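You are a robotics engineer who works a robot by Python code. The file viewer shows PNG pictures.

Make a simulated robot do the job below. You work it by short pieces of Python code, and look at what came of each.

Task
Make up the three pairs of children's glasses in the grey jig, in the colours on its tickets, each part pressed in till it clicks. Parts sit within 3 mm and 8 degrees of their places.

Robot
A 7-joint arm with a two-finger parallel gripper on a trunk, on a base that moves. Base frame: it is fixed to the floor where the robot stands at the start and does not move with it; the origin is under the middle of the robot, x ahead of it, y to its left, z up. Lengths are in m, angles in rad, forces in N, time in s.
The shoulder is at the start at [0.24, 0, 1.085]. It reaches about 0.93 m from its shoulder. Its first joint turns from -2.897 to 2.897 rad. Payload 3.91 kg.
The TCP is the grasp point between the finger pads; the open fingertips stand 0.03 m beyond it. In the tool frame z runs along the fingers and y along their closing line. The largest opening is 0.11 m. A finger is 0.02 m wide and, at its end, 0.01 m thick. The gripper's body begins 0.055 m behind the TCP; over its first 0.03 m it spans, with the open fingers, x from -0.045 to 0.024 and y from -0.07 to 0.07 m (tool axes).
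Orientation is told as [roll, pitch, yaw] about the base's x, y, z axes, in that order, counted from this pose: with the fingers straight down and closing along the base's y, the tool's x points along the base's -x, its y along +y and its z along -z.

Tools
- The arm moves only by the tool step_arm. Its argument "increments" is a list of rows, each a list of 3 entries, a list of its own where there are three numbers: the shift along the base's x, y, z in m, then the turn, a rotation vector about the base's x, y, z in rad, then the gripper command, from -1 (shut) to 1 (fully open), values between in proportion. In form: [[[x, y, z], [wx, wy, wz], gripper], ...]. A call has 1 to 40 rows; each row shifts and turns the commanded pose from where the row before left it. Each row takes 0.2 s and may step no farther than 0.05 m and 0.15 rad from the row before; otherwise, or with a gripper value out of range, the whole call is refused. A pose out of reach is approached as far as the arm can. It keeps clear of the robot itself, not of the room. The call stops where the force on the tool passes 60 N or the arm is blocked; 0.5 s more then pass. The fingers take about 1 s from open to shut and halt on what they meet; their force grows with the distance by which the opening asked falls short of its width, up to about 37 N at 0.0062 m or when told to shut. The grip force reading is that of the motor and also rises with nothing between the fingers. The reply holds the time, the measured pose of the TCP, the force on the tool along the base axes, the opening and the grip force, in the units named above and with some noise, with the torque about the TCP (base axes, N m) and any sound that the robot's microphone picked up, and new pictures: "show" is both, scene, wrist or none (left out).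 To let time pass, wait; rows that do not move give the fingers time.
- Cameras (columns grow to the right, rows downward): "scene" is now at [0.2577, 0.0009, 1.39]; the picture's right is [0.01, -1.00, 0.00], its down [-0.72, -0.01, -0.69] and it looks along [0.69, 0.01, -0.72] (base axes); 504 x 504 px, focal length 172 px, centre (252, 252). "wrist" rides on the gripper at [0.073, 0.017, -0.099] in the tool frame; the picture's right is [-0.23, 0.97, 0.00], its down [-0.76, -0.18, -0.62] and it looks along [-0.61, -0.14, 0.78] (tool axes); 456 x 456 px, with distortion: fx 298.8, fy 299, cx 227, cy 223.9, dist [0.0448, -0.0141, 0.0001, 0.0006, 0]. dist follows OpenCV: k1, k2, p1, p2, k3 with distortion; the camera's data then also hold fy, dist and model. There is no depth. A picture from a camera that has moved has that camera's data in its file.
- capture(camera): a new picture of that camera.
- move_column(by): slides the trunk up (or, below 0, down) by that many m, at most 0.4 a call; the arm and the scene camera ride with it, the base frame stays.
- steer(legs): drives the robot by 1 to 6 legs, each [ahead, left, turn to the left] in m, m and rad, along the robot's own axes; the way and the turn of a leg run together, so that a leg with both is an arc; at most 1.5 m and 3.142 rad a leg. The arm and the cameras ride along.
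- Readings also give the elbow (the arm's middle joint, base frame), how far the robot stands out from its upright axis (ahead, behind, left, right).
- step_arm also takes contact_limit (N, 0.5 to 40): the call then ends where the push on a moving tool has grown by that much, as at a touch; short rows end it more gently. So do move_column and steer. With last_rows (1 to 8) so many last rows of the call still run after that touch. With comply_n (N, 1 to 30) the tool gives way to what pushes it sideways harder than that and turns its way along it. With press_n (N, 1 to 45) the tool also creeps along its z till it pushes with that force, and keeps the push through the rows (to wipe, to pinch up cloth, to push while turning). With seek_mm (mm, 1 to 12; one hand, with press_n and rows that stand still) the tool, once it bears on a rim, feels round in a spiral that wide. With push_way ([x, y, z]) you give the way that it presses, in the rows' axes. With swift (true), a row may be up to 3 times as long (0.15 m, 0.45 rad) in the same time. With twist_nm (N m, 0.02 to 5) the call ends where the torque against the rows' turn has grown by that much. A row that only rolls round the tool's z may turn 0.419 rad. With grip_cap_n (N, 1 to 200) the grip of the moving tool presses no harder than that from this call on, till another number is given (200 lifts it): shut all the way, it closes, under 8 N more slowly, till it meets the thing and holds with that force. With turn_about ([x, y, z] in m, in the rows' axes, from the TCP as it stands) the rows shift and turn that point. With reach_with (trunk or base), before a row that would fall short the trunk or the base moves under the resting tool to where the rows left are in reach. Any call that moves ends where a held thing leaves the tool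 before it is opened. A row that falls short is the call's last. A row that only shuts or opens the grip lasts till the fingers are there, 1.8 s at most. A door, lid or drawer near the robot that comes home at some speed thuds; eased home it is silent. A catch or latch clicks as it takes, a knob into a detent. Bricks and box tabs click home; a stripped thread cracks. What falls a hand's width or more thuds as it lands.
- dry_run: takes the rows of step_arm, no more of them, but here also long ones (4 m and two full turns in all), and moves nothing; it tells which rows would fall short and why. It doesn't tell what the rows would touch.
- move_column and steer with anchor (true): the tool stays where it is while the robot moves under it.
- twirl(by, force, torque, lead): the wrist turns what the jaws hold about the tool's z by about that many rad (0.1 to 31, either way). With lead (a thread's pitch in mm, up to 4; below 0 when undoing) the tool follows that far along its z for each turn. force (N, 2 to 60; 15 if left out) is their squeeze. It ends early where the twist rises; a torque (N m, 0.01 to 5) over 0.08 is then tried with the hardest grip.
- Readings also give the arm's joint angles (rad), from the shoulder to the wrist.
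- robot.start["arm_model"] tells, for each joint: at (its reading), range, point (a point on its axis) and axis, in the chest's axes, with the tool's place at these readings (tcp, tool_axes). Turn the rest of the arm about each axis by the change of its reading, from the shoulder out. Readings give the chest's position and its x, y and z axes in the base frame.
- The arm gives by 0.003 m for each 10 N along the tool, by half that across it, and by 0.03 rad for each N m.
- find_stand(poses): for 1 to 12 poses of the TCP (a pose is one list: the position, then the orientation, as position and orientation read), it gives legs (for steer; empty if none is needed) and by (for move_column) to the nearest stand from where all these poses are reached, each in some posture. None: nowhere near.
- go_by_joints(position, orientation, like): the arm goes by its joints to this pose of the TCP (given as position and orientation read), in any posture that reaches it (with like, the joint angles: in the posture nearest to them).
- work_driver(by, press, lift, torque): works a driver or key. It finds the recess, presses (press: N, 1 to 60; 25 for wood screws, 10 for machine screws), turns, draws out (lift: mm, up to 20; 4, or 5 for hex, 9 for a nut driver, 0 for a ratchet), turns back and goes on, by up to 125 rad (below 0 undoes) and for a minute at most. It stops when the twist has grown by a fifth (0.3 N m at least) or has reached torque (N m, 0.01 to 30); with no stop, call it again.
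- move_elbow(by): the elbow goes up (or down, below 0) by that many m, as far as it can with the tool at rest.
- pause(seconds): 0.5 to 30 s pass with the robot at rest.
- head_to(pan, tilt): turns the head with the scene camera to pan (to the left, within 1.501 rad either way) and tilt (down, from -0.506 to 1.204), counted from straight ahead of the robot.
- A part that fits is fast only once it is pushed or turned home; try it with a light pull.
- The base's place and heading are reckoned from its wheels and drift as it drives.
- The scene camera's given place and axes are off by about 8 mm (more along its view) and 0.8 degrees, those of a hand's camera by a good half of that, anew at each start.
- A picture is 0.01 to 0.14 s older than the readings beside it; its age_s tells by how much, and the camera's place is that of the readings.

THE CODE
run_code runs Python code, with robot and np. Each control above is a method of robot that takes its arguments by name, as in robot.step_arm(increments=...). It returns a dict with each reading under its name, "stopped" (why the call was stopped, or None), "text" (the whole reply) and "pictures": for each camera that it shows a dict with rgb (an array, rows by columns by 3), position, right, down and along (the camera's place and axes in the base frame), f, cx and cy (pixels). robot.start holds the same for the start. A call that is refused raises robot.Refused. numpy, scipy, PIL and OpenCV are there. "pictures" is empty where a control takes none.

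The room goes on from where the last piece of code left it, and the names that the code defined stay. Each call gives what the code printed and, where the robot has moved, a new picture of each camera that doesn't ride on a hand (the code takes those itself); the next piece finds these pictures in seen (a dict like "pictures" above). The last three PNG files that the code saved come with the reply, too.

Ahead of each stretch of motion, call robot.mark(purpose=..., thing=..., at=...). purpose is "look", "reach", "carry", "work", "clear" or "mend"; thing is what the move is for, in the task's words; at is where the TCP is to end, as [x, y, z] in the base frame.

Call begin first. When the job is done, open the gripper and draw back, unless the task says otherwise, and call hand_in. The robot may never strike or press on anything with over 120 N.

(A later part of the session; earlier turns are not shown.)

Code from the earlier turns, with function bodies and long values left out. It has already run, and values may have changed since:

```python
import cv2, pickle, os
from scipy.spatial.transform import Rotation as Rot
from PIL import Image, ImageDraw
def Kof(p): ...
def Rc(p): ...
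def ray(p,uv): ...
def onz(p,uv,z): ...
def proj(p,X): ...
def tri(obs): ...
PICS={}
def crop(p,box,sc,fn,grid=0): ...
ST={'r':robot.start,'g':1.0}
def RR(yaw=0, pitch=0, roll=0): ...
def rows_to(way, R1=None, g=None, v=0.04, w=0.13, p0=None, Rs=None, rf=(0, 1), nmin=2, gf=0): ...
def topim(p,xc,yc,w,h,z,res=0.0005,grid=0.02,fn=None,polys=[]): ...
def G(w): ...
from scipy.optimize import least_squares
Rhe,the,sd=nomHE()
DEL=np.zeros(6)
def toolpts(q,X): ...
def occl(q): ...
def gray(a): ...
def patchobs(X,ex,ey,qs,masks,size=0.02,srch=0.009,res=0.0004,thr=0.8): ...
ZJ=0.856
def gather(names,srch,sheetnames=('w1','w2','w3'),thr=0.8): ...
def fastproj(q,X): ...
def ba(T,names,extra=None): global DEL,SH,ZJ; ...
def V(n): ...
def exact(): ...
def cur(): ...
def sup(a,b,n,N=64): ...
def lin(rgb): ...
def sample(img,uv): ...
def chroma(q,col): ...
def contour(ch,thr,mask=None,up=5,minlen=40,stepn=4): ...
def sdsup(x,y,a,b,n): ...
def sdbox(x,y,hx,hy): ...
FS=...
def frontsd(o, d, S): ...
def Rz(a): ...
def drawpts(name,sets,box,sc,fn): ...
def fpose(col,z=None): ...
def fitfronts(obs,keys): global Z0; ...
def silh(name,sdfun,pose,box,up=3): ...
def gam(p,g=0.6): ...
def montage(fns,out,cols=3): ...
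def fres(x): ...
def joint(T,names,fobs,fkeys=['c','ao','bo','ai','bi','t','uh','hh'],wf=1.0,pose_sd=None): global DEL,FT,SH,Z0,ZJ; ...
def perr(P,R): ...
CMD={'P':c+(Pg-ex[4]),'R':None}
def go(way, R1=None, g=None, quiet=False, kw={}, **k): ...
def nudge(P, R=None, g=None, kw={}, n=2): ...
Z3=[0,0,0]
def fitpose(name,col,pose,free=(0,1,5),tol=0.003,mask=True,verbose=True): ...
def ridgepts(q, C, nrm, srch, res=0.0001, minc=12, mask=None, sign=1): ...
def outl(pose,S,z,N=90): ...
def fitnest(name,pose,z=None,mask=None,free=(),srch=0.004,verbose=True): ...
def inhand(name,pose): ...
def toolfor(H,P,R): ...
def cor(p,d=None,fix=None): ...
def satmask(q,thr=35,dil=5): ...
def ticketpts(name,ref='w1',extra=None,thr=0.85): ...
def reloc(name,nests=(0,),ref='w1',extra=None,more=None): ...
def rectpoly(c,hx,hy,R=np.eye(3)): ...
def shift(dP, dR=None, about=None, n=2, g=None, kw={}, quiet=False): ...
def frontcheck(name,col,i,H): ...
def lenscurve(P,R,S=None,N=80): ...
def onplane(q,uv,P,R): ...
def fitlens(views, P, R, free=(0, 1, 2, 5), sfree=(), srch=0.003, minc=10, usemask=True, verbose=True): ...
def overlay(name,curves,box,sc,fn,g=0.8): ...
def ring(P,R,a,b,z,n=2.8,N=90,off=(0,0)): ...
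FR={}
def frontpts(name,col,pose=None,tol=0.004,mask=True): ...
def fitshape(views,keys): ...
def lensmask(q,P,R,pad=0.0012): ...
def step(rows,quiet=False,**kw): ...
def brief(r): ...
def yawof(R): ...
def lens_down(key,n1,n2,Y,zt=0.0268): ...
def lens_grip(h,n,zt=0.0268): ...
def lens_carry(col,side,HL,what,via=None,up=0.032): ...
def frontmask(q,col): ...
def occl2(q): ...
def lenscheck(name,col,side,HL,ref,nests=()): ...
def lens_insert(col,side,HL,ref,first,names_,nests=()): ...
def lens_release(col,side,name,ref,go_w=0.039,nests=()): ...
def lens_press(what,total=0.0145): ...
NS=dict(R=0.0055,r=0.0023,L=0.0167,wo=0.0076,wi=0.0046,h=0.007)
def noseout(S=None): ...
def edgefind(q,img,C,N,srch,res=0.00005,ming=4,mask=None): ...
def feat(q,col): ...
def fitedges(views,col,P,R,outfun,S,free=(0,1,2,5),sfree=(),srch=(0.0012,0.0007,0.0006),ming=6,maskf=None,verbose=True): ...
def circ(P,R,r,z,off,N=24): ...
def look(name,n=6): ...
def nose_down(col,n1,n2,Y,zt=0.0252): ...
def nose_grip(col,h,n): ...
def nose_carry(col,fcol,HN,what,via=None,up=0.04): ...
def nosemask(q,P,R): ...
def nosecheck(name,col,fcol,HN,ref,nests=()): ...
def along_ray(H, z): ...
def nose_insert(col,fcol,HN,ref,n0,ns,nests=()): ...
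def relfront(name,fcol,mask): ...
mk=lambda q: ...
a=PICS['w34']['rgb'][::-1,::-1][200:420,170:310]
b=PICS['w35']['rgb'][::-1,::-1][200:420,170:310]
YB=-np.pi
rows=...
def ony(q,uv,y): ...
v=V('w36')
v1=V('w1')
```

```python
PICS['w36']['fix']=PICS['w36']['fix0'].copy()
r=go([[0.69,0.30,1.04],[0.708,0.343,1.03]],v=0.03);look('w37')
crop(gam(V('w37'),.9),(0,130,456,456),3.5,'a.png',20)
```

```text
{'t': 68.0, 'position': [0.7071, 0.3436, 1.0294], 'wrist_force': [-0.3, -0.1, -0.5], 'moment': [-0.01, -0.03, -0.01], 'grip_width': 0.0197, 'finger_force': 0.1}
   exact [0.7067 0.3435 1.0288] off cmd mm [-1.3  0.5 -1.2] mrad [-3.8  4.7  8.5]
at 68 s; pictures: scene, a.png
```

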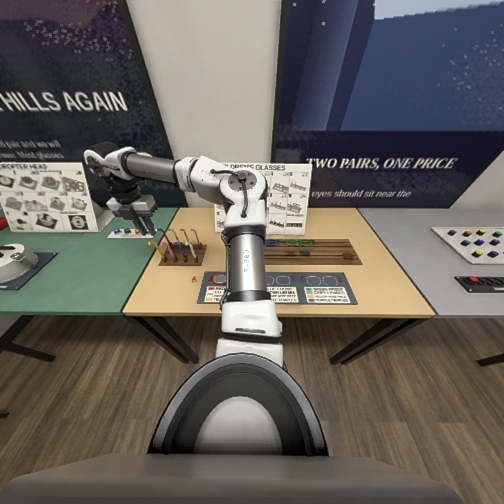

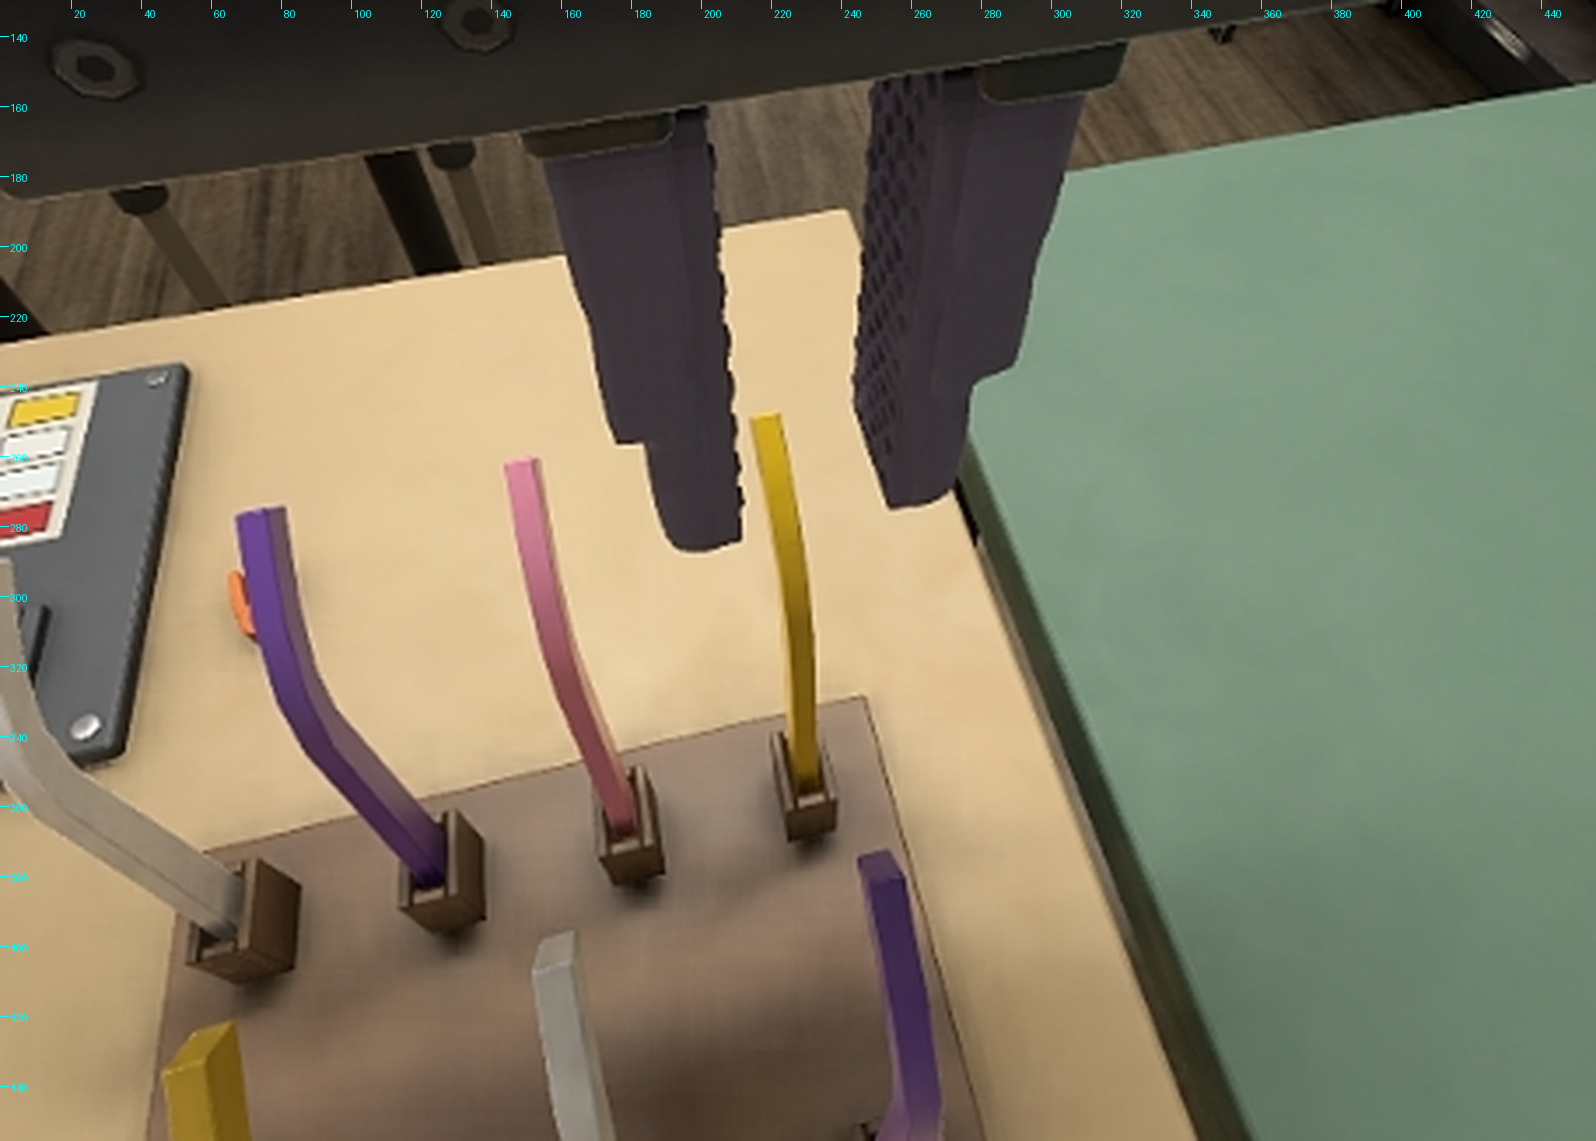

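```python
TS=dict(w=0.008,th=0.004,L=0.098,a1=0.35,l1=0.012,a2=0.65,l2=0.012,a3=0.85,l3=0.02)
def temple_boxes(S):
    c=[np.array([0,0.]),np.array([0,S['L']])];ang=[0,S['a1'],S['a2'],S['a3']]
    for a,l in zip(ang[1:],(S['l1'],S['l2'],S['l3'])): c.append(c[-1]+l*np.array([-np.sin(a),np.cos(a)]))
    am=[0]+[(ang[i]+ang[i+1])/2 for i in range(3)]+[ang[3]];sc=[1]+[1/np.cos((ang[i+1]-ang[i])/2) for i in range(3)]+[1]
    sec=[np.array([[c[i][0]+s*S['w']/2*sc[i]*np.cos(am[i]),y*S['th']/2,c[i][1]+s*S['w']/2*sc[i]*np.sin(am[i])] for s in(1,-1) for y in(1,-1)]) for i in range(5)]
    return [np.vstack([sec[i],sec[i+1]]) for i in range(4)]
from scipy.spatial import ConvexHull
def polysd(uv,Vx):
    Vx=Vx[ConvexHull(Vx).vertices];E=np.roll(Vx,-1,0)-Vx;D=uv[:,None,:]-Vx[None]
    t=np.clip((D*E).sum(2)/(E*E).sum(1),0,1);d=np.linalg.norm(D-t[...,None]*E,axis=2).min(1)
    return np.where((E[:,0]*D[...,1]-E[:,1]*D[...,0]>0).all(1),-d,d)
def undist(q,uv): return cv2.undistortPoints(np.array(uv,float).reshape(-1,1,2),Kof(q),np.array(q['dist'],float)).reshape(-1,2)*299
def pin(q,X): c=(X-q['position'])@Rc(q);return c[:,:2]/c[:,2:]*299
def templesd(q,un,P,R,S): return np.min([polysd(un,pin(q,B@R.T+P)) for B in temple_boxes(S)],0)
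def tfeat(q,col):
    a=q['rgb'].astype(np.float32);r,g,b=a[...,0],a[...,1],a[...,2]
    return {'yellow':g*0.6+r*0.3-b*1.25,'pink':b+0.35*r-1.3*g,'purple':b-g,'white':b-0.8*r}[col]
def templepts(name,col,pose,tol,zmin=0.03,mask=None,con=14):
    q=cor(PICS[name]);ch=cv2.GaussianBlur(tfeat(q,col),(0,0),0.5);k=cv2.getStructuringElement(cv2.MORPH_ELLIPSE,(7,7))
    mx=cv2.dilate(ch,k);mn=cv2.erode(ch,k);mid=cv2.GaussianBlur((mx+mn)/2,(0,0),1.0)
    m=((mx-mn)<con)|((occl2(q) if mask is None else mask)>0)
    uv=contour(ch-mid,0,m.astype(np.uint8),stepn=5);P,R=pose
    un=undist(q,uv);sd=templesd(q,un,P,R,TS);keep=abs(sd)<tol
    uv,un,sd=uv[keep],un[keep],sd[keep]
    # the feature must fall outward
    gx=sample(cv2.Sobel(ch,cv2.CV_32F,1,0),uv[None])[0];gy=sample(cv2.Sobel(ch,cv2.CV_32F,0,1),uv[None])[0];gn=np.c_[gx,gy]/np.hypot(gx,gy)[:,None]
    keep=(templesd(q,un+0.3*gn,P,R,TS)-sd)<-0.2
    if zmin is not None:
        a,b=pin(q,np.array([[0,0,zmin],[0,0,0.09]])@R.T+P);keep&=((un-a)@(b-a))>0
    return uv[keep]
def fittemples(obs,poses,keys=(),tols=(5,2.5,1.5),free=(0,1,3,4,5),verbose=True,zmin=0.036):
    poses=dict(poses);ids=sorted({i for n,i in obs});S=dict(TS);k=len(keys);nf=len(free)
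    for tol in tols:
        D=[]
        for n,i in obs:
            q=cor(PICS[n]);uv=templepts(n,i.rstrip('12'),poses[i],tol,zmin)
            if len(uv)>5: D.append((q,i,undist(q,uv),n))
        def un(x):
            S2=dict(S);S2.update(zip(keys,x));ps={}
            for j,i in enumerate(ids):
                v=np.zeros(6);v[list(free)]=x[k+nf*j:k+nf*j+nf];ps[i]=(poses[i][0]+v[:3],Rot.from_rotvec(v[3:]).as_matrix()@poses[i][1])
            return S2,ps
        def res(x,det=False):
            S2,ps=un(x);out=[templesd(q,u,*ps[i],S2) for q,i,u,n in D]
            if det: print([(d[3],d[1],len(o),round(float(1.48*np.median(abs(o))),2)) for d,o in zip(D,out)])
            return np.concatenate(out+[[Rot.from_matrix(ps[i][1]).as_rotvec()[2]/0.1 for i in ids]])
        s=least_squares(res,np.r_[[S[a] for a in keys],np.zeros(nf*len(ids))],loss='cauchy',f_scale=0.5,x_scale=[.05 if a[0]=='a' else .001 for a in keys]+[.001 if f<3 else .01 for f in free]*len(ids),max_nfev=40)
        if tol==tols[-1] and verbose: res(s.x,True)
        S,ps=un(s.x);poses.update(ps);TS.update(S)
    if verbose:
        if keys: print({a:round(float(v),4) for a,v in TS.items()})
        for i in ids: print(i,poses[i][0].round(4),Rot.from_matrix(poses[i][1]).as_rotvec().round(3))
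    return poses
def templecurves(P,R):
    Bs=temple_boxes(TS);C=[]
    for B in Bs:
        for j in range(4): C.append(np.linspace(B[j],B[j+4],max(3,int(np.linalg.norm(B[j]-B[j+4])/0.002))))
    return np.vstack(C)@R.T+P
v6,v7=V('w36'),V('w37')
print('tips',tri([(v6,(374,262)),(v7,(218,248))]),tri([(v6,(302.5,277)),(v7,(147.5,261.5))]),tri([(v6,(227,293)),(v7,(71.5,276))]))
print('board',tri([(v6,(346,341.5)),(v7,(246.5,328.5))]),'socket',tri([(v6,(344.5,379)),(v7,(223.5,361))]))
ZB=0.856
TP={n:(np.array([0.714,y,ZB]),Rot.from_rotvec([0,-0.05,0]).as_matrix()) for n,y in(('white1',0.218),('purple1',0.260),('pink1',0.302),('yellow1',0.344))}
ob=[(n,i) for n in('w36','w37') for i in('purple1','pink1','yellow1')]+[('w1','purple1')]
TP.update(fittemples(ob,TP,keys=tuple(TS),tols=(7,4,2,1.3)))
for k,n in enumerate(('w36','w37')):
    overlay(n,[(templecurves(*TP[i]),(0,255,255)) for i in('purple1','pink1','yellow1')],(210,250,400,420) if k==0 else (55,235,245,405),7,'ab'[k]+'.png',0.9)
```

```text
tips (array([0.68435231, 0.34255014, 0.98422926]), [array([-0. ,  0.6]), array([ 0.1, -0.6])]) (array([0.68401165, 0.30082852, 0.98336639]), [array([-0. ,  0.5]), array([ 0.1, -0.5])]) (array([0.68350471, 0.25890692, 0.98235328]), [array([-0. ,  0.4]), array([ 0.1, -0.4])])
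board (array([0.68998435, 0.36437713, 0.8574923 ]), [array([0. , 0.3]), array([ 0. , -0.3])]) socket (array([0.72173751, 0.33628612, 0.88968481]), [array([0. , 0.3]), array([ 0. , -0.3])])
[('w36', 'purple1', 198, 0.27), ('w36', 'pink1', 205, 0.31), ('w36', 'yellow1', 207, 0.35), ('w37', 'purple1', 216, 0.31), ('w37', 'pink1', 195, 0.35), ('w37', 'yellow1', 187, 0.16), ('w1', 'purple1', 17, 0.8)]
{'w': 0.0079, 'th': 0.0041, 'L': 0.0918, 'a1': 0.2419, 'l1': 0.0144, 'a2': 0.621, 'l2': 0.0136, 'a3': 0.9064, 'l3': 0.015}
pink1 [0.7125 0.3003 0.856 ] [-0.006 -0.056  0.019]
purple1 [0.7131 0.2598 0.856 ] [ 0.006 -0.061  0.001]
yellow1 [0.7124 0.3429 0.856 ] [-0.002 -0.06   0.015]
at 68 s; pictures: a.png, b.png
```

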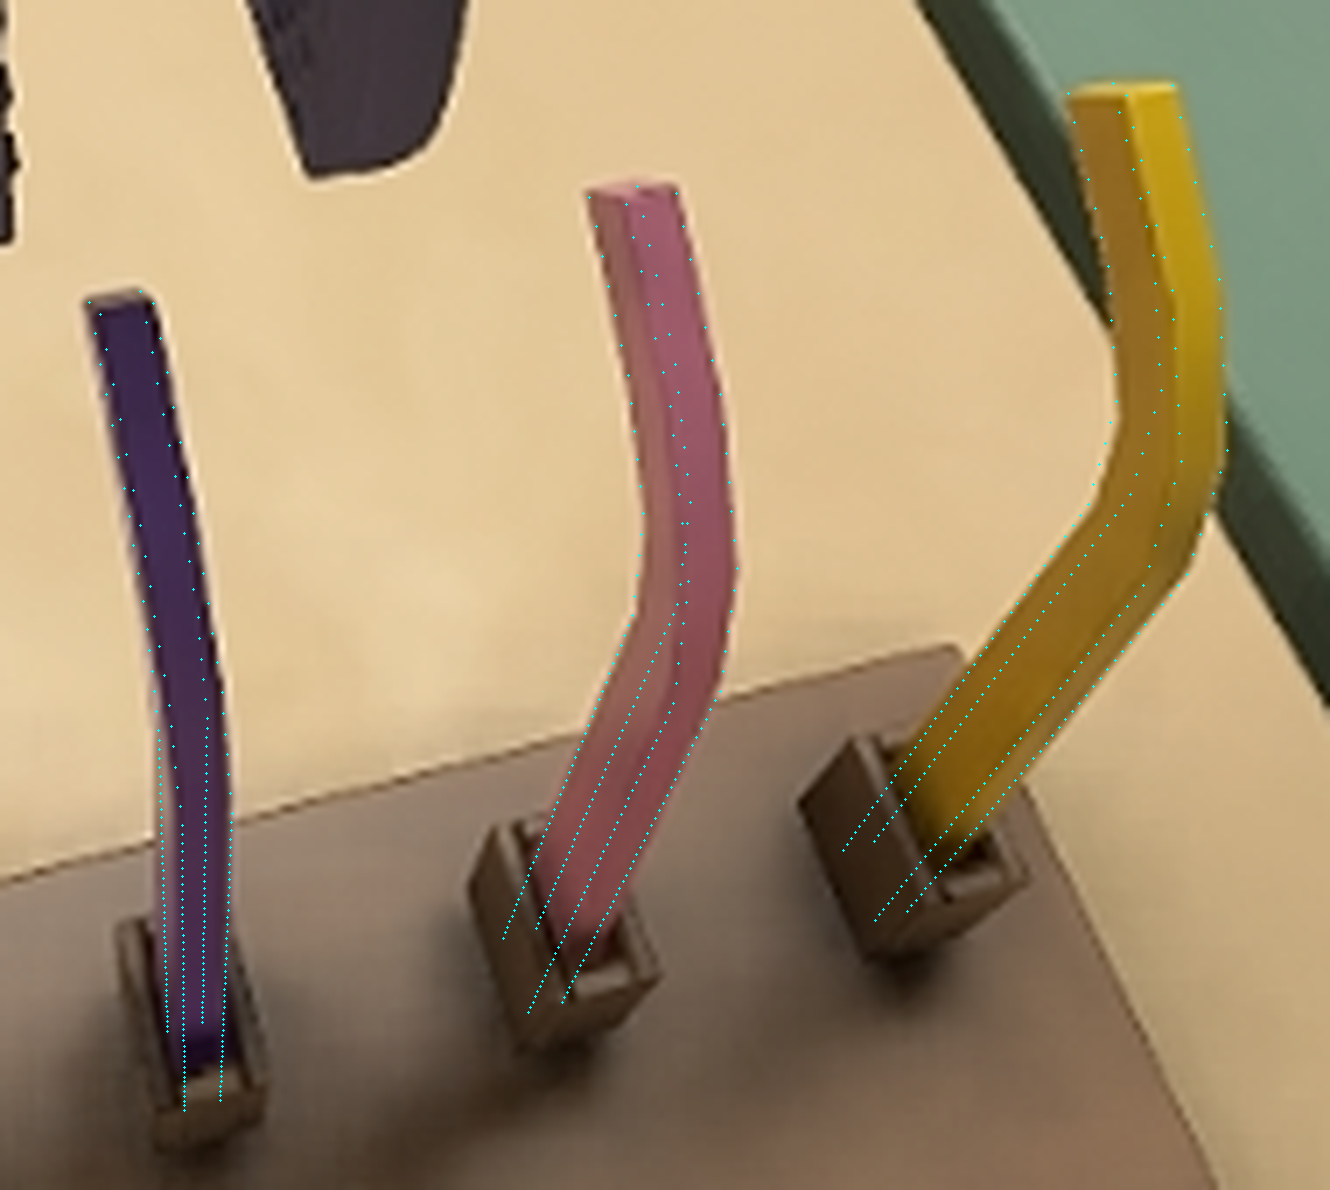

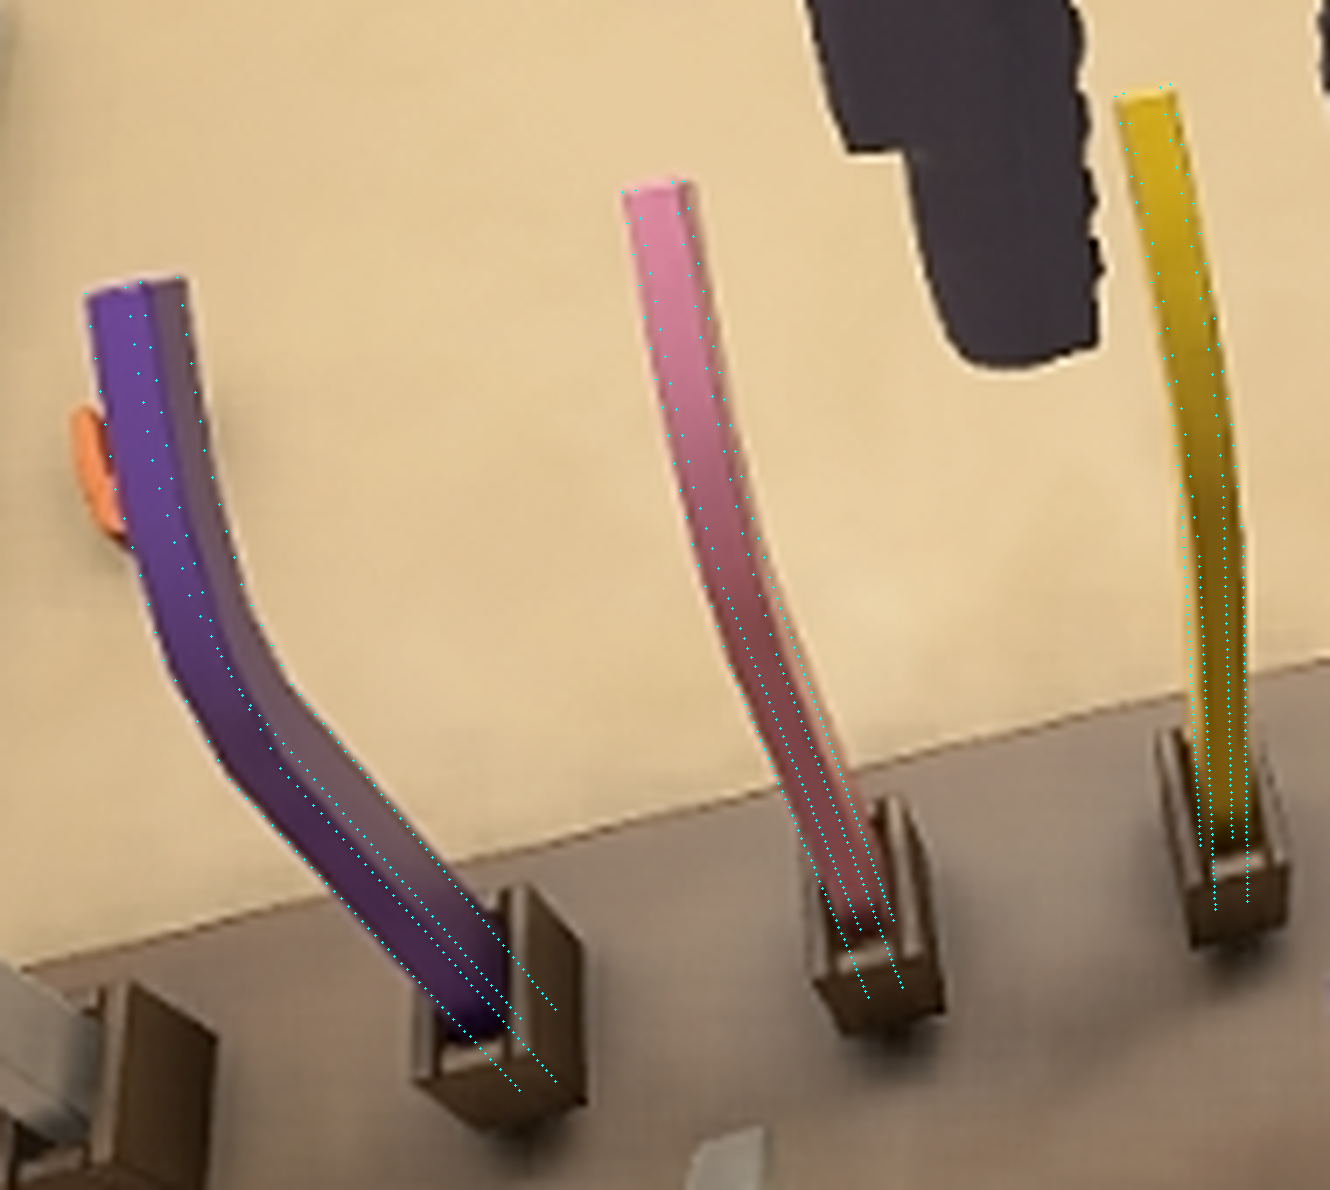

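```python
GZ=0.083
def temple_target(key):
    P,R=TP[key];rv=Rot.from_matrix(R).as_rotvec();Rt=Rot.from_rotvec([0,rv[1],0]).as_matrix()
    return P+R@[0,0,GZ],Rt@RR(YB+rv[2]*0.3)
def temple_down(key,nlast,n2):
    Pg,Rg=temple_target(key);q=cor(PICS[nlast]);dP=Pg-q['P'];print('to go',(dP*1000).round(1),Pg.round(4))
    end=CMD['P']+dP;ax=TP[key][1][:,2]
    go([end+ax*0.055,end],Rg,v=0.025,rf=(0,0.6))
    look(n2);TP.update(fittemples([(n2,key)],TP,tols=(4,2,1.3),free=(0,1),zmin=0.034))
    h=inhand(n2,TP[key]);print('in hand: tip',h[0].round(4),'grip point',(h[0]+h[1]@[0,0,GZ]).round(4))
    overlay(n2,[(templecurves(*TP[key]),(0,255,255))],(170,130,300,360),5.5,'a.png',0.8);return h
h=temple_down('yellow1','w37','w38')
```

```text
to go [  0.3  -0.8 -89.9] [0.7075 0.3431 0.9389]
{'t': 69.4, 'position': [0.709, 0.3429, 0.9382], 'wrist_force': [0.5, -0.6, 0.2], 'moment': [-0.02, 0.02, 0.01], 'grip_width': 0.0197, 'finger_force': 0.1}
   exact [0.7082 0.3423 0.9391] off cmd mm [-0.1  0.1 -1. ] mrad [-3.   2.7  2.9]
[('w38', 'yellow1', 276, 0.31)]
yellow1 [0.7154 0.342  0.856 ] [-0.002 -0.06   0.015]
in hand: tip [0.0019 0.0007 0.0825] grip point [ 0.0016  0.0008 -0.0005]
at 69 s; pictures: scene, a.png
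```

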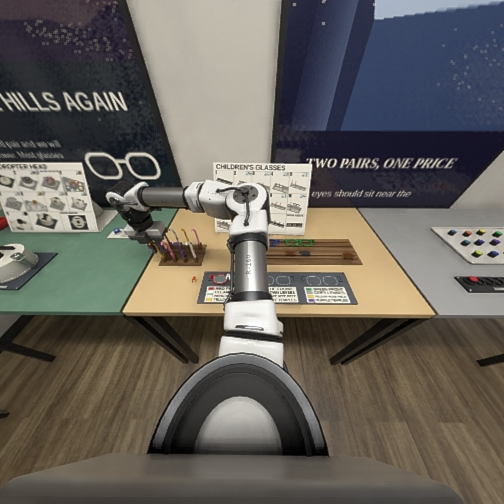

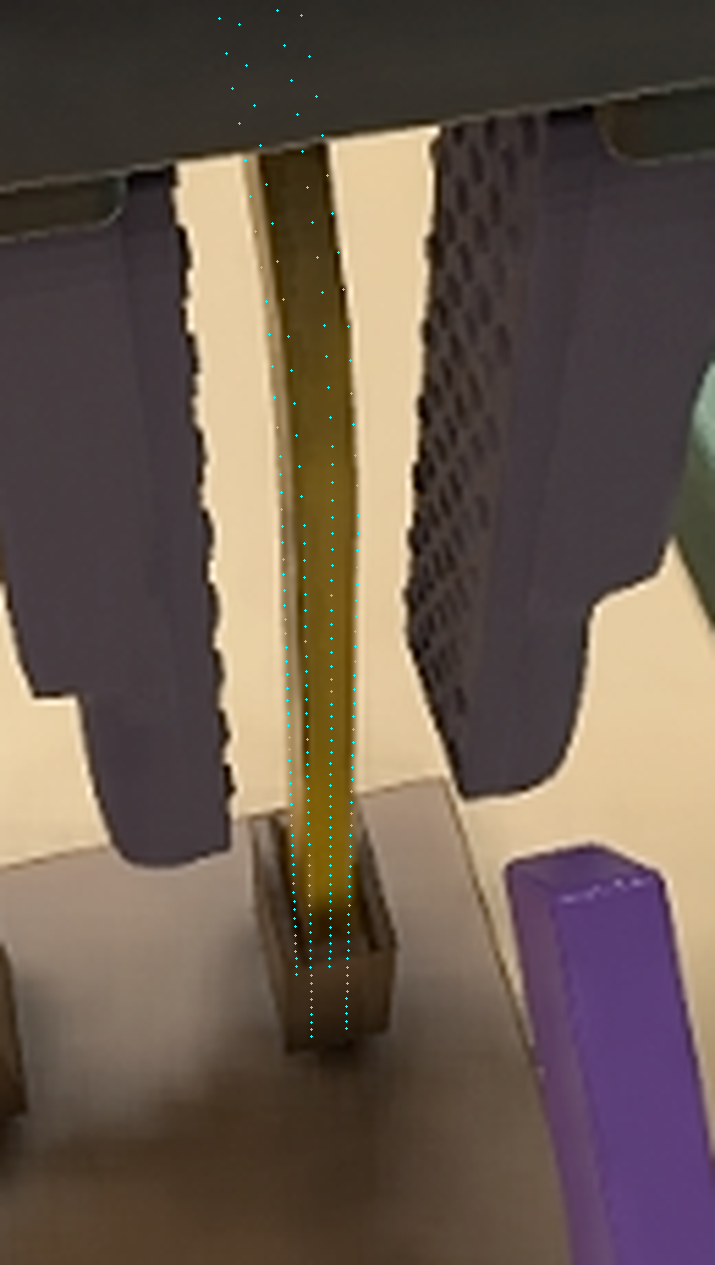

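```python
def temple_grip(key,n1,n2,what):
    step([[Z3,Z3,-1]],grip_cap_n=30);look(n1)
    assert 0.001<ST['r']['grip_width']<0.006
    robot.mark(purpose='carry',thing=what,at=ST['dest'])
    ax=TP[key][1][:,2];go(CMD['P']+ax*0.042,v=0.016);look(n2)
ST['dest']=[0.628,0.142,0.943]
temple_grip('yellow1','w39','w40','yellow temple')
fs=[]
for k,n in enumerate(('w39','w40')): crop(gam(V(n),.8),(200,240,270,345),11,'/tmp/t/%d.bmp'%k,5);fs.append('/tmp/t/%d.bmp'%k)
montage(fs,'a.png')
```

```text
{'t': 70.4, 'position': [0.7088, 0.343, 0.9384], 'wrist_force': [0.4, 0.3, 0.5], 'moment': [-0.03, -0.02, 0.0], 'grip_width': 0.0046, 'finger_force': 37.2}
   >> mean force: [0.0, 0.3, -0.01]
   exact [0.708  0.3423 0.9393] off cmd mm [-0.3  0.1 -0.8] mrad [-2.7  2.5  3.1]
{'t': 71.6, 'position': [0.7077, 0.3437, 0.9819], 'wrist_force': [0.8, -0.2, -0.4], 'moment': [0.01, 0.03, 0.01], 'grip_width': 0.0046, 'finger_force': 37.0}
   exact [0.7075 0.3436 0.981 ] off cmd mm [ 1.6  1.4 -1.1] mrad [-4.   1.   3.7]
at 72 s; pictures: scene, a.png
```

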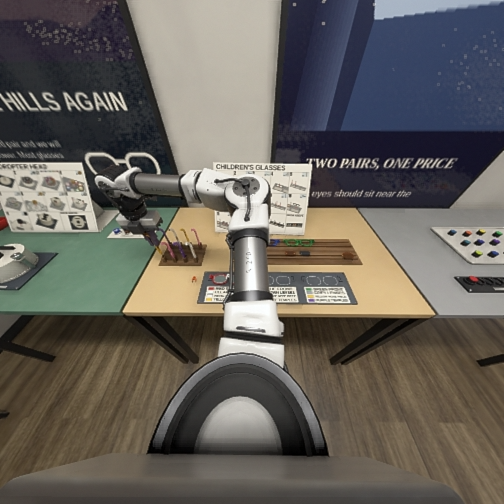

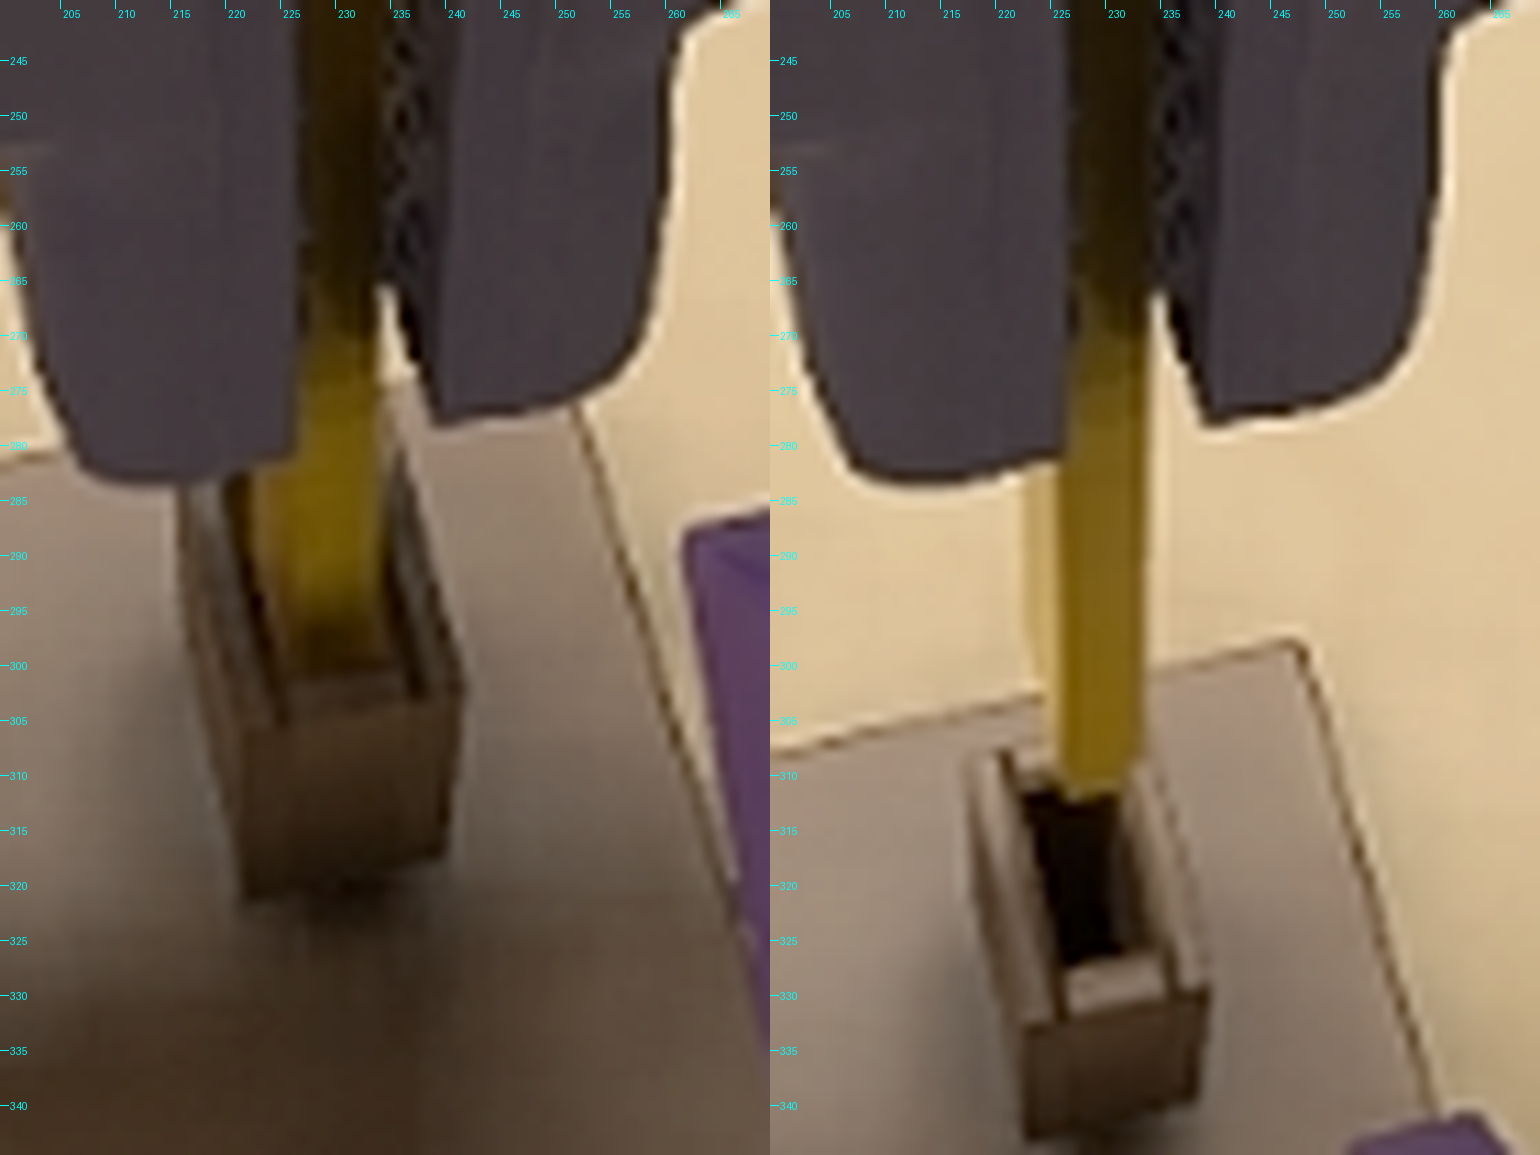

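```python
def tipfrom(name,uv,z):
    q=V(name);d=ray(q,uv)[0]@q['R'];c=the+DEL[:3];X=c+d*(z-c[2])/d[2];return X
for z in(0.079,0.0816,0.083,0.085): print(z,(tipfrom('w40',(229.2,311.9),z)-[0.004,0,0]).round(4))
for n in('w38','w39'):
    print(inhand(n,(np.array([0.7124,0.3429,0.8573]),TP['yellow1'][1]))[0].round(4))
v8,v40=V('w38'),V('w40')
print(tri([(v6,(346,341.5)),(v7,(246.5,328.5)),(v40,(247.6,297.6)),(V('w39'),(250.3,271.0))]))
print(tri([(v6,(154,390)),(v1,(75.5,281))]),tri([(v6,(154,390)),(v1,(64.5,308.5))]),tri([(v6,(346,341.5)),(V('w0'),(455-335,455-244.5))]))
# the sockets of the front, from the close pictures
Pf,Rf=fitpose('w11','red',(np.array([0.6202,0.079,ZJ]),Rz(-0.003)))
fs=[]
for k,(n,box) in enumerate((('w11',(235,385,290,430)),('w17',(203,305,258,350)),('w24',(180,200,235,245)))):
    q=cor(PICS[n]);ps=fitpose(n,'red',FR['red'],mask=occl2(q)|frontmask(q,'red'),tol=0.002) if n!='w11' else (Pf,Rf)
    cs=[]
    for s in(1,-1):
        for hx,hy,z,col in((0.0061,0.0046,0.0112,(0,255,255)),(0.0044,0.0024,0.010,(255,255,0)),(0.0044,0.0024,0.002,(0,255,0))):
            Q=rectpoly(ps[0]+ps[1]@[0.008,s*0.0622,z],hx,hy,ps[1]);cs.append((np.vstack([np.linspace(Q[i],Q[i+1],10) for i in range(4)]),col))
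    overlay(n,cs,box,10,'/tmp/t/%d.bmp'%k);fs.append('/tmp/t/%d.bmp'%k)
montage(fs,'a.png')
```

```text
0.079 [-0.0002  0.0003  0.079 ]
0.0816 [-0.0013  0.      0.0816]
0.083 [-0.0019 -0.0001  0.083 ]
0.085 [-0.0027 -0.0003  0.085 ]
[-0.0011 -0.0002  0.0811]
[-0.0009 -0.0001  0.0813]
(array([0.68999798, 0.36478641, 0.85570453]), [array([-0.2,  0.9]), array([0.4, 0.4]), array([-1. , -1.3]), array([ 0.9, -0. ])])
(array([0.70576429, 0.1896546 , 0.8828266 ]), [array([-16. ,  19.4]), array([-11.5,   5.7])]) (array([0.68989081, 0.19528163, 0.85309813]), [array([-1. ,  1.4]), array([-0.9,  0.5])]) (array([0.6888306 , 0.36516108, 0.85392409]), [array([-1. ,  0.2]), array([-0.5, -0.1])])
w11 red [0.6202 0.079  0.8578] [ 0.      0.     -0.0034] 990 mad 0.55
w17 red [0.6198 0.0801 0.8578] [0.     0.     0.0014] 267 mad 0.47
w24 red [0.62   0.0797 0.8578] [ 0.     0.    -0.016] 651 mad 0.5
at 72 s; pictures: a.png
```

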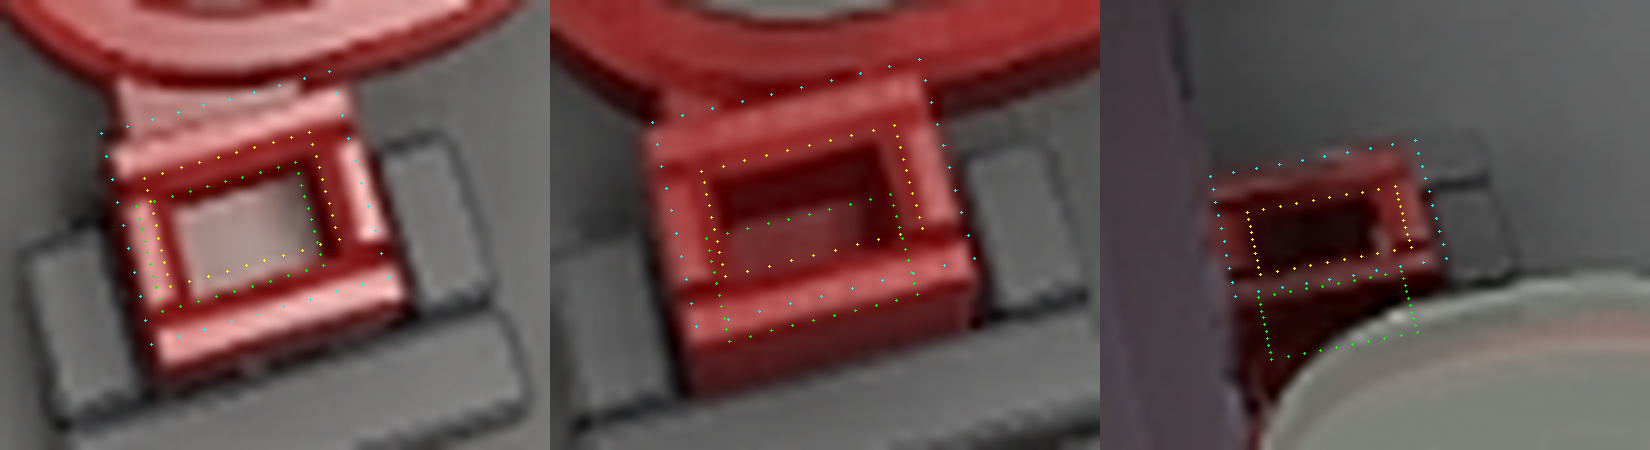

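```python
HT=np.array([-0.0011,0.0,0.0812])
FR['red']=(np.array([0.6202,0.0797,ZJ]),Rz(-0.003))
SK=dict(u=0.0624,v=0.008,z=0.0105)
def socket(fcol,side,pose=None):
    Pf,Rf=FR[fcol] if pose is None else pose;return Pf+Rf@[SK['v'],side*SK['u'],SK['z']]
def temple_carry(fcol,side,HT,via,what):
    Rt=RR(YB+yawof(FR[fcol][1]));Pt=socket(fcol,side)+[0,0,0.010]-Rt@HT
    robot.mark(purpose='carry',thing=what,at=(Pt-[0,0,0.018]).round(4).tolist())
    go(via+[Pt],Rt,v=0.04)
temple_carry('red',-1,HT,[[0.648,0.343,0.985],[0.64,0.04,0.985]],'yellow temple')
look('w41');reloc('w41',(),ref='w11')
crop(gam(V('w41'),.85),(130,200,400,400),6,'a.png',10)
```

```text
{'t': 74.2, 'position': [0.6318, 0.0165, 0.9582], 'wrist_force': [-0.3, -0.2, -0.2], 'moment': [0.0, 0.0, -0.02], 'grip_width': 0.0046, 'finger_force': 37.0}
   exact [0.6318 0.016  0.9576] off cmd mm [ 2.7 -1.3 -1.9] mrad [ 5.3 -1.4  6.4]
  n [44] mad [0.11]
w41 fix mm [ 0.62 -0.41 -0.08] mrad [-2.2 -0.5 -2.8]
at 74 s; pictures: scene, a.png
```

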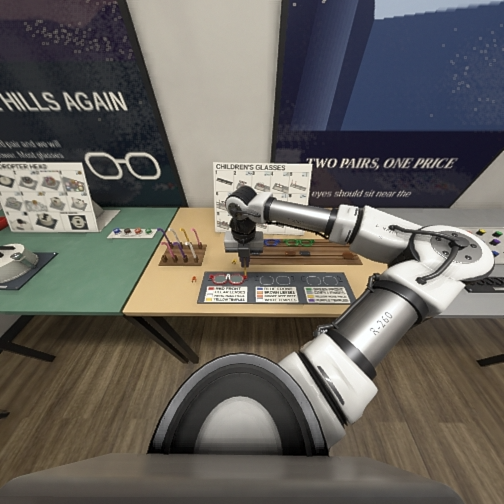

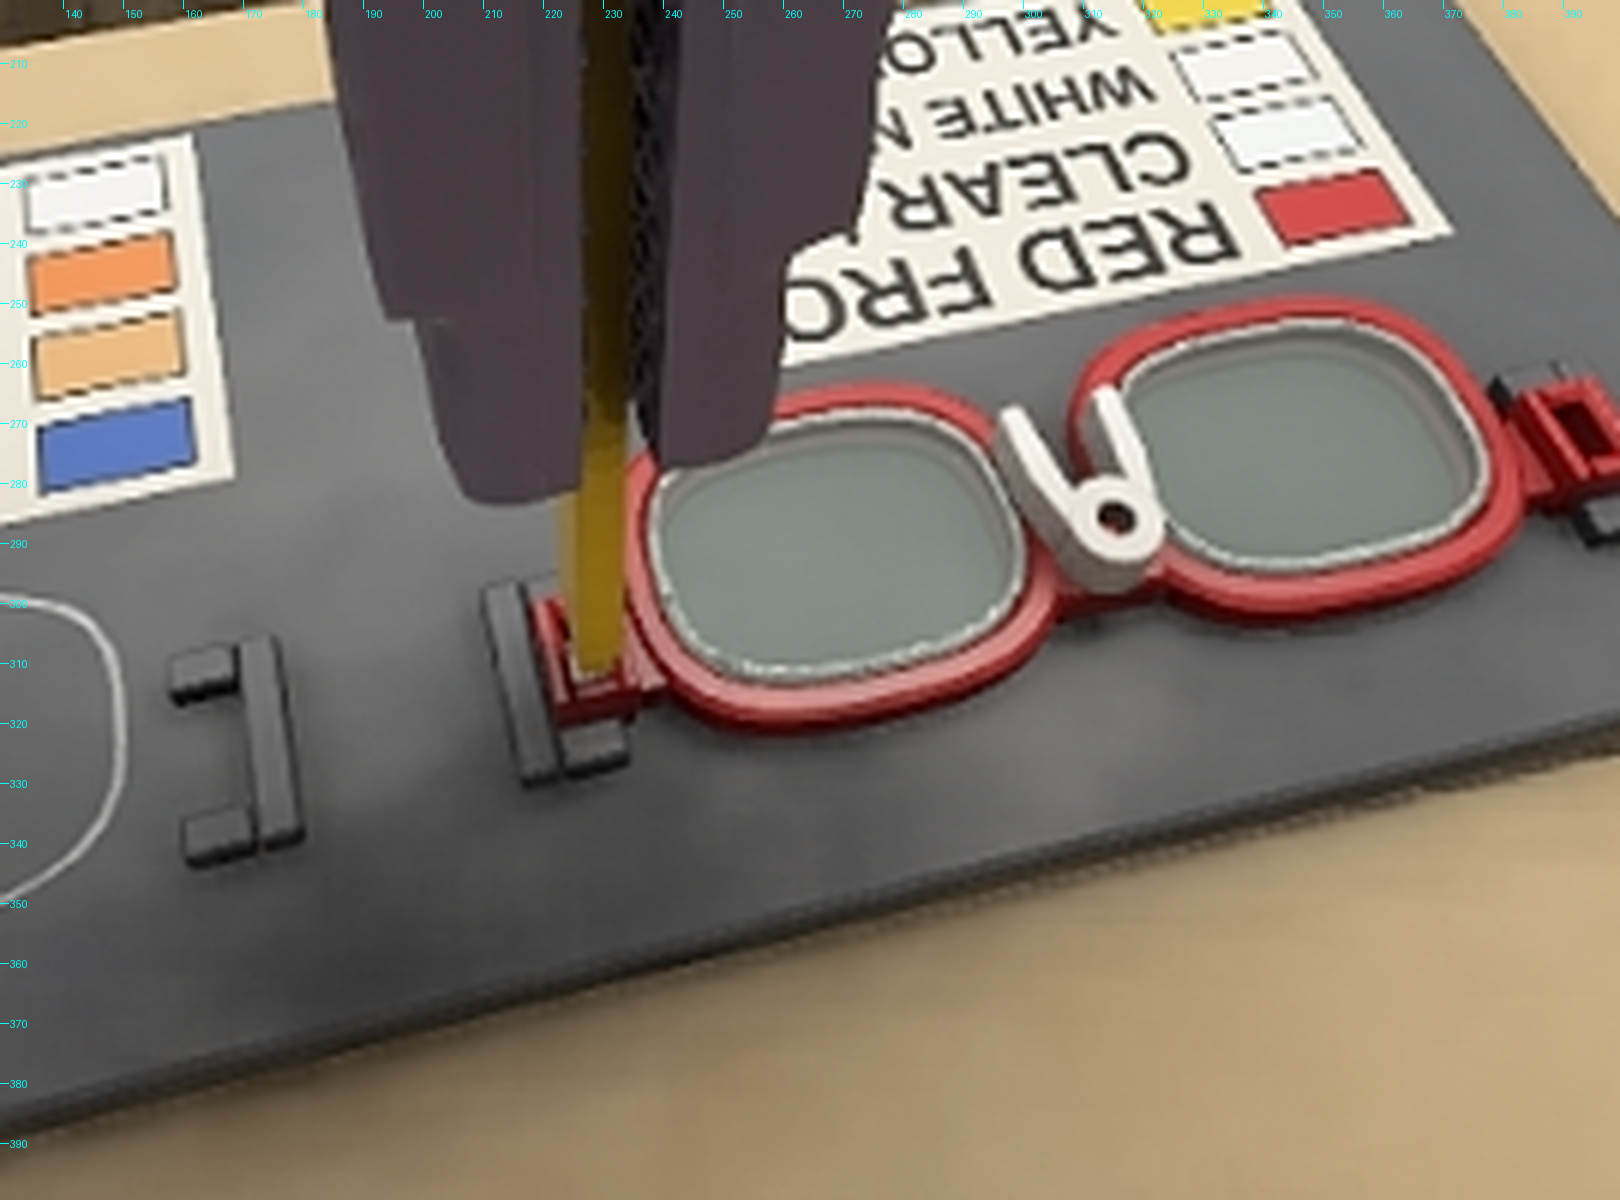

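```python
def hullmask(q,C,dil=0):
    m=np.zeros((456,456),np.uint8);cv2.fillConvexPoly(m,cv2.convexHull(proj(q,C).clip(-3000,3000).round().astype(np.int32)),1)
    return cv2.dilate(m,np.ones((dil,dil),np.uint8)) if dil else m
def tipmask(q,HT): return hullmask(q,toolpts(q,[[HT[0]+x,y,z] for x in(-.005,.005) for y in(-.003,.003) for z in(0.02,HT[2]+0.001)]),3)
def standing(q):
    m=np.zeros((456,456),np.uint8)
    for c,s in STAND:
        P=socket(c,s)-[0,0,0.008]
        for B in temple_boxes(TS):
            X=B+P
            if ((X-q['position'])@q['along']).min()>0.03 and abs(pin(q,X)).max()<700: m|=hullmask(q,X,9)
    return m
STAND=[]
def templecheck(name,fcol,side,HT,ref,nests=()):
    q=cor(PICS[name]);reloc(name,nests,ref=ref,extra=standing(q));q=cor(PICS[name]);Pf,Rf=FR[fcol]
    m=occl2(q)|tipmask(q,HT)|frontmask(q,fcol)|nosemask(q,Pf+Rf@[0.009,0,0.0152],Rf)|standing(q)
    ps=fitpose(name,fcol,FR[fcol],mask=m,tol=0.002);ST['front']=ps
    tip=q['P']+q['R']@HT;dP=socket(fcol,side,ps)-tip;dR=Rot.from_matrix(RR(YB+yawof(ps[1]))@q['R'].T).as_rotvec()
    print('tip to socket mouth mm',(dP*1000).round(2),'mrad',(dR*1000).round(1))
    def box(c,hx,hy,R): Q=rectpoly(c,hx,hy,R);return np.vstack([np.linspace(Q[i],Q[i+1],8) for i in range(4)])
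    overlay(name,[(box(socket(fcol,side,ps),0.0061,0.0046,ps[1]),(0,255,255)),(box(tip,0.0038,0.002,q['R']),(0,255,0))],(200,275,260,335),16,'a.png',0.8)
    return dP,dR,tip-q['P']
dP,dR,ab=templecheck('w41','red',-1,HT,'w11')
Pf,Rf=ST['front']
for s in(1,-1):
    fitlens(['w41'],Pf+Rf@[0,s*0.03,0.0069],Rf,free=(0,1,5),minc=5,srch=0.0012);print((Pf+Rf@[0,s*0.03,0.0069]).round(4))
fitedges(['w41'],'white',Pf+Rf@[0.009,0,0.015],Rf,noseout,NS,free=(0,1,2,5));print((Pf+Rf@[0.009,0,0.015]).round(4))
fitedges(['w41'],'white',Pf+Rf@[0.009,0,0.015],Rf,noseout,NS,free=(1,2,5));
```

```text
n [44] mad [0.11]
w41 fix mm [ 0.62 -0.41 -0.08] mrad [-2.2 -0.5 -2.8]
w41 red [0.62   0.0793 0.8578] [0.    0.    0.001] 348 mad 0.43
tip to socket mouth mm [-3.45  1.13 -7.98] mrad [-3.1  1.9  0.4]
['w41'] [0.6201 0.1091 0.8647] [ 0.     0.    -0.003] [72] mad 0.15 {}
[0.62   0.1093 0.8647]
['w41'] [0.6202 0.0488 0.8647] [ 0.     0.    -0.011] [54] mad 0.19 {}
[0.62   0.0493 0.8647]
['w41'] [0.6288 0.0792 0.8721] [0.    0.    0.033] [76] mad 0.11 {}
[0.629  0.0794 0.8728]
['w41'] [0.629  0.079  0.8726] [0.    0.    0.034] [76] mad 0.1 {}
at 74 s; pictures: a.png
```

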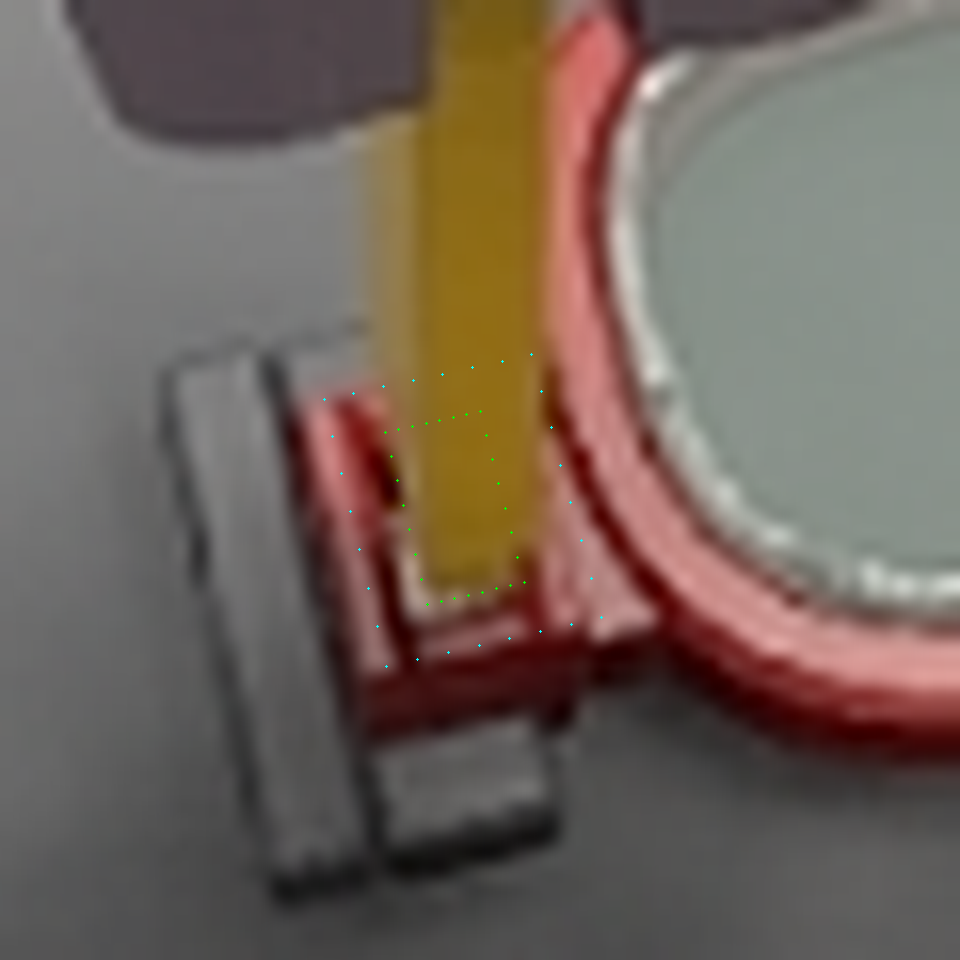

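```python
SK['u']=0.063;FS['uh']=0.0628;FR['red']=ST['front']
dP,dR,ab=templecheck('w41','red',-1,HT,'w11')
shift([dP[0],dP[1]-0.0002,dP[2]+0.0028],dR*[.7,.7,1],ab)
look('w42');dP,dR,ab=templecheck('w42','red',-1,HT,'w11')
```

```text
n [44] mad [0.11]
w41 fix mm [ 0.62 -0.41 -0.08] mrad [-2.2 -0.5 -2.8]
w41 red [0.62   0.079  0.8578] [0.     0.     0.0017] 351 mad 0.43
tip to socket mouth mm [-3.44  0.19 -7.98] mrad [-3.1  1.9  1.1]
{'t': 75.1, 'position': [0.6264, 0.018, 0.9544], 'wrist_force': [-0.3, -0.1, 0.0], 'moment': [-0.02, -0.03, 0.0], 'grip_width': 0.0046, 'finger_force': 37.0}
   exact [0.6263 0.0176 0.9536] off cmd mm [ 0.6  0.2 -0.7] mrad [ 5.3 -4.4  4.1]
  n [58] mad [0.11]
w42 fix mm [ 0.95 -0.54 -0.2 ] mrad [-1.6 -0.6 -1.5]
w42 red [0.62   0.0791 0.8578] [0.    0.    0.002] 374 mad 0.44
tip to socket mouth mm [ 1.64 -1.11 -3.89] mrad [-1.5  3.7  1.4]
at 75 s; pictures: scene, a.png
```

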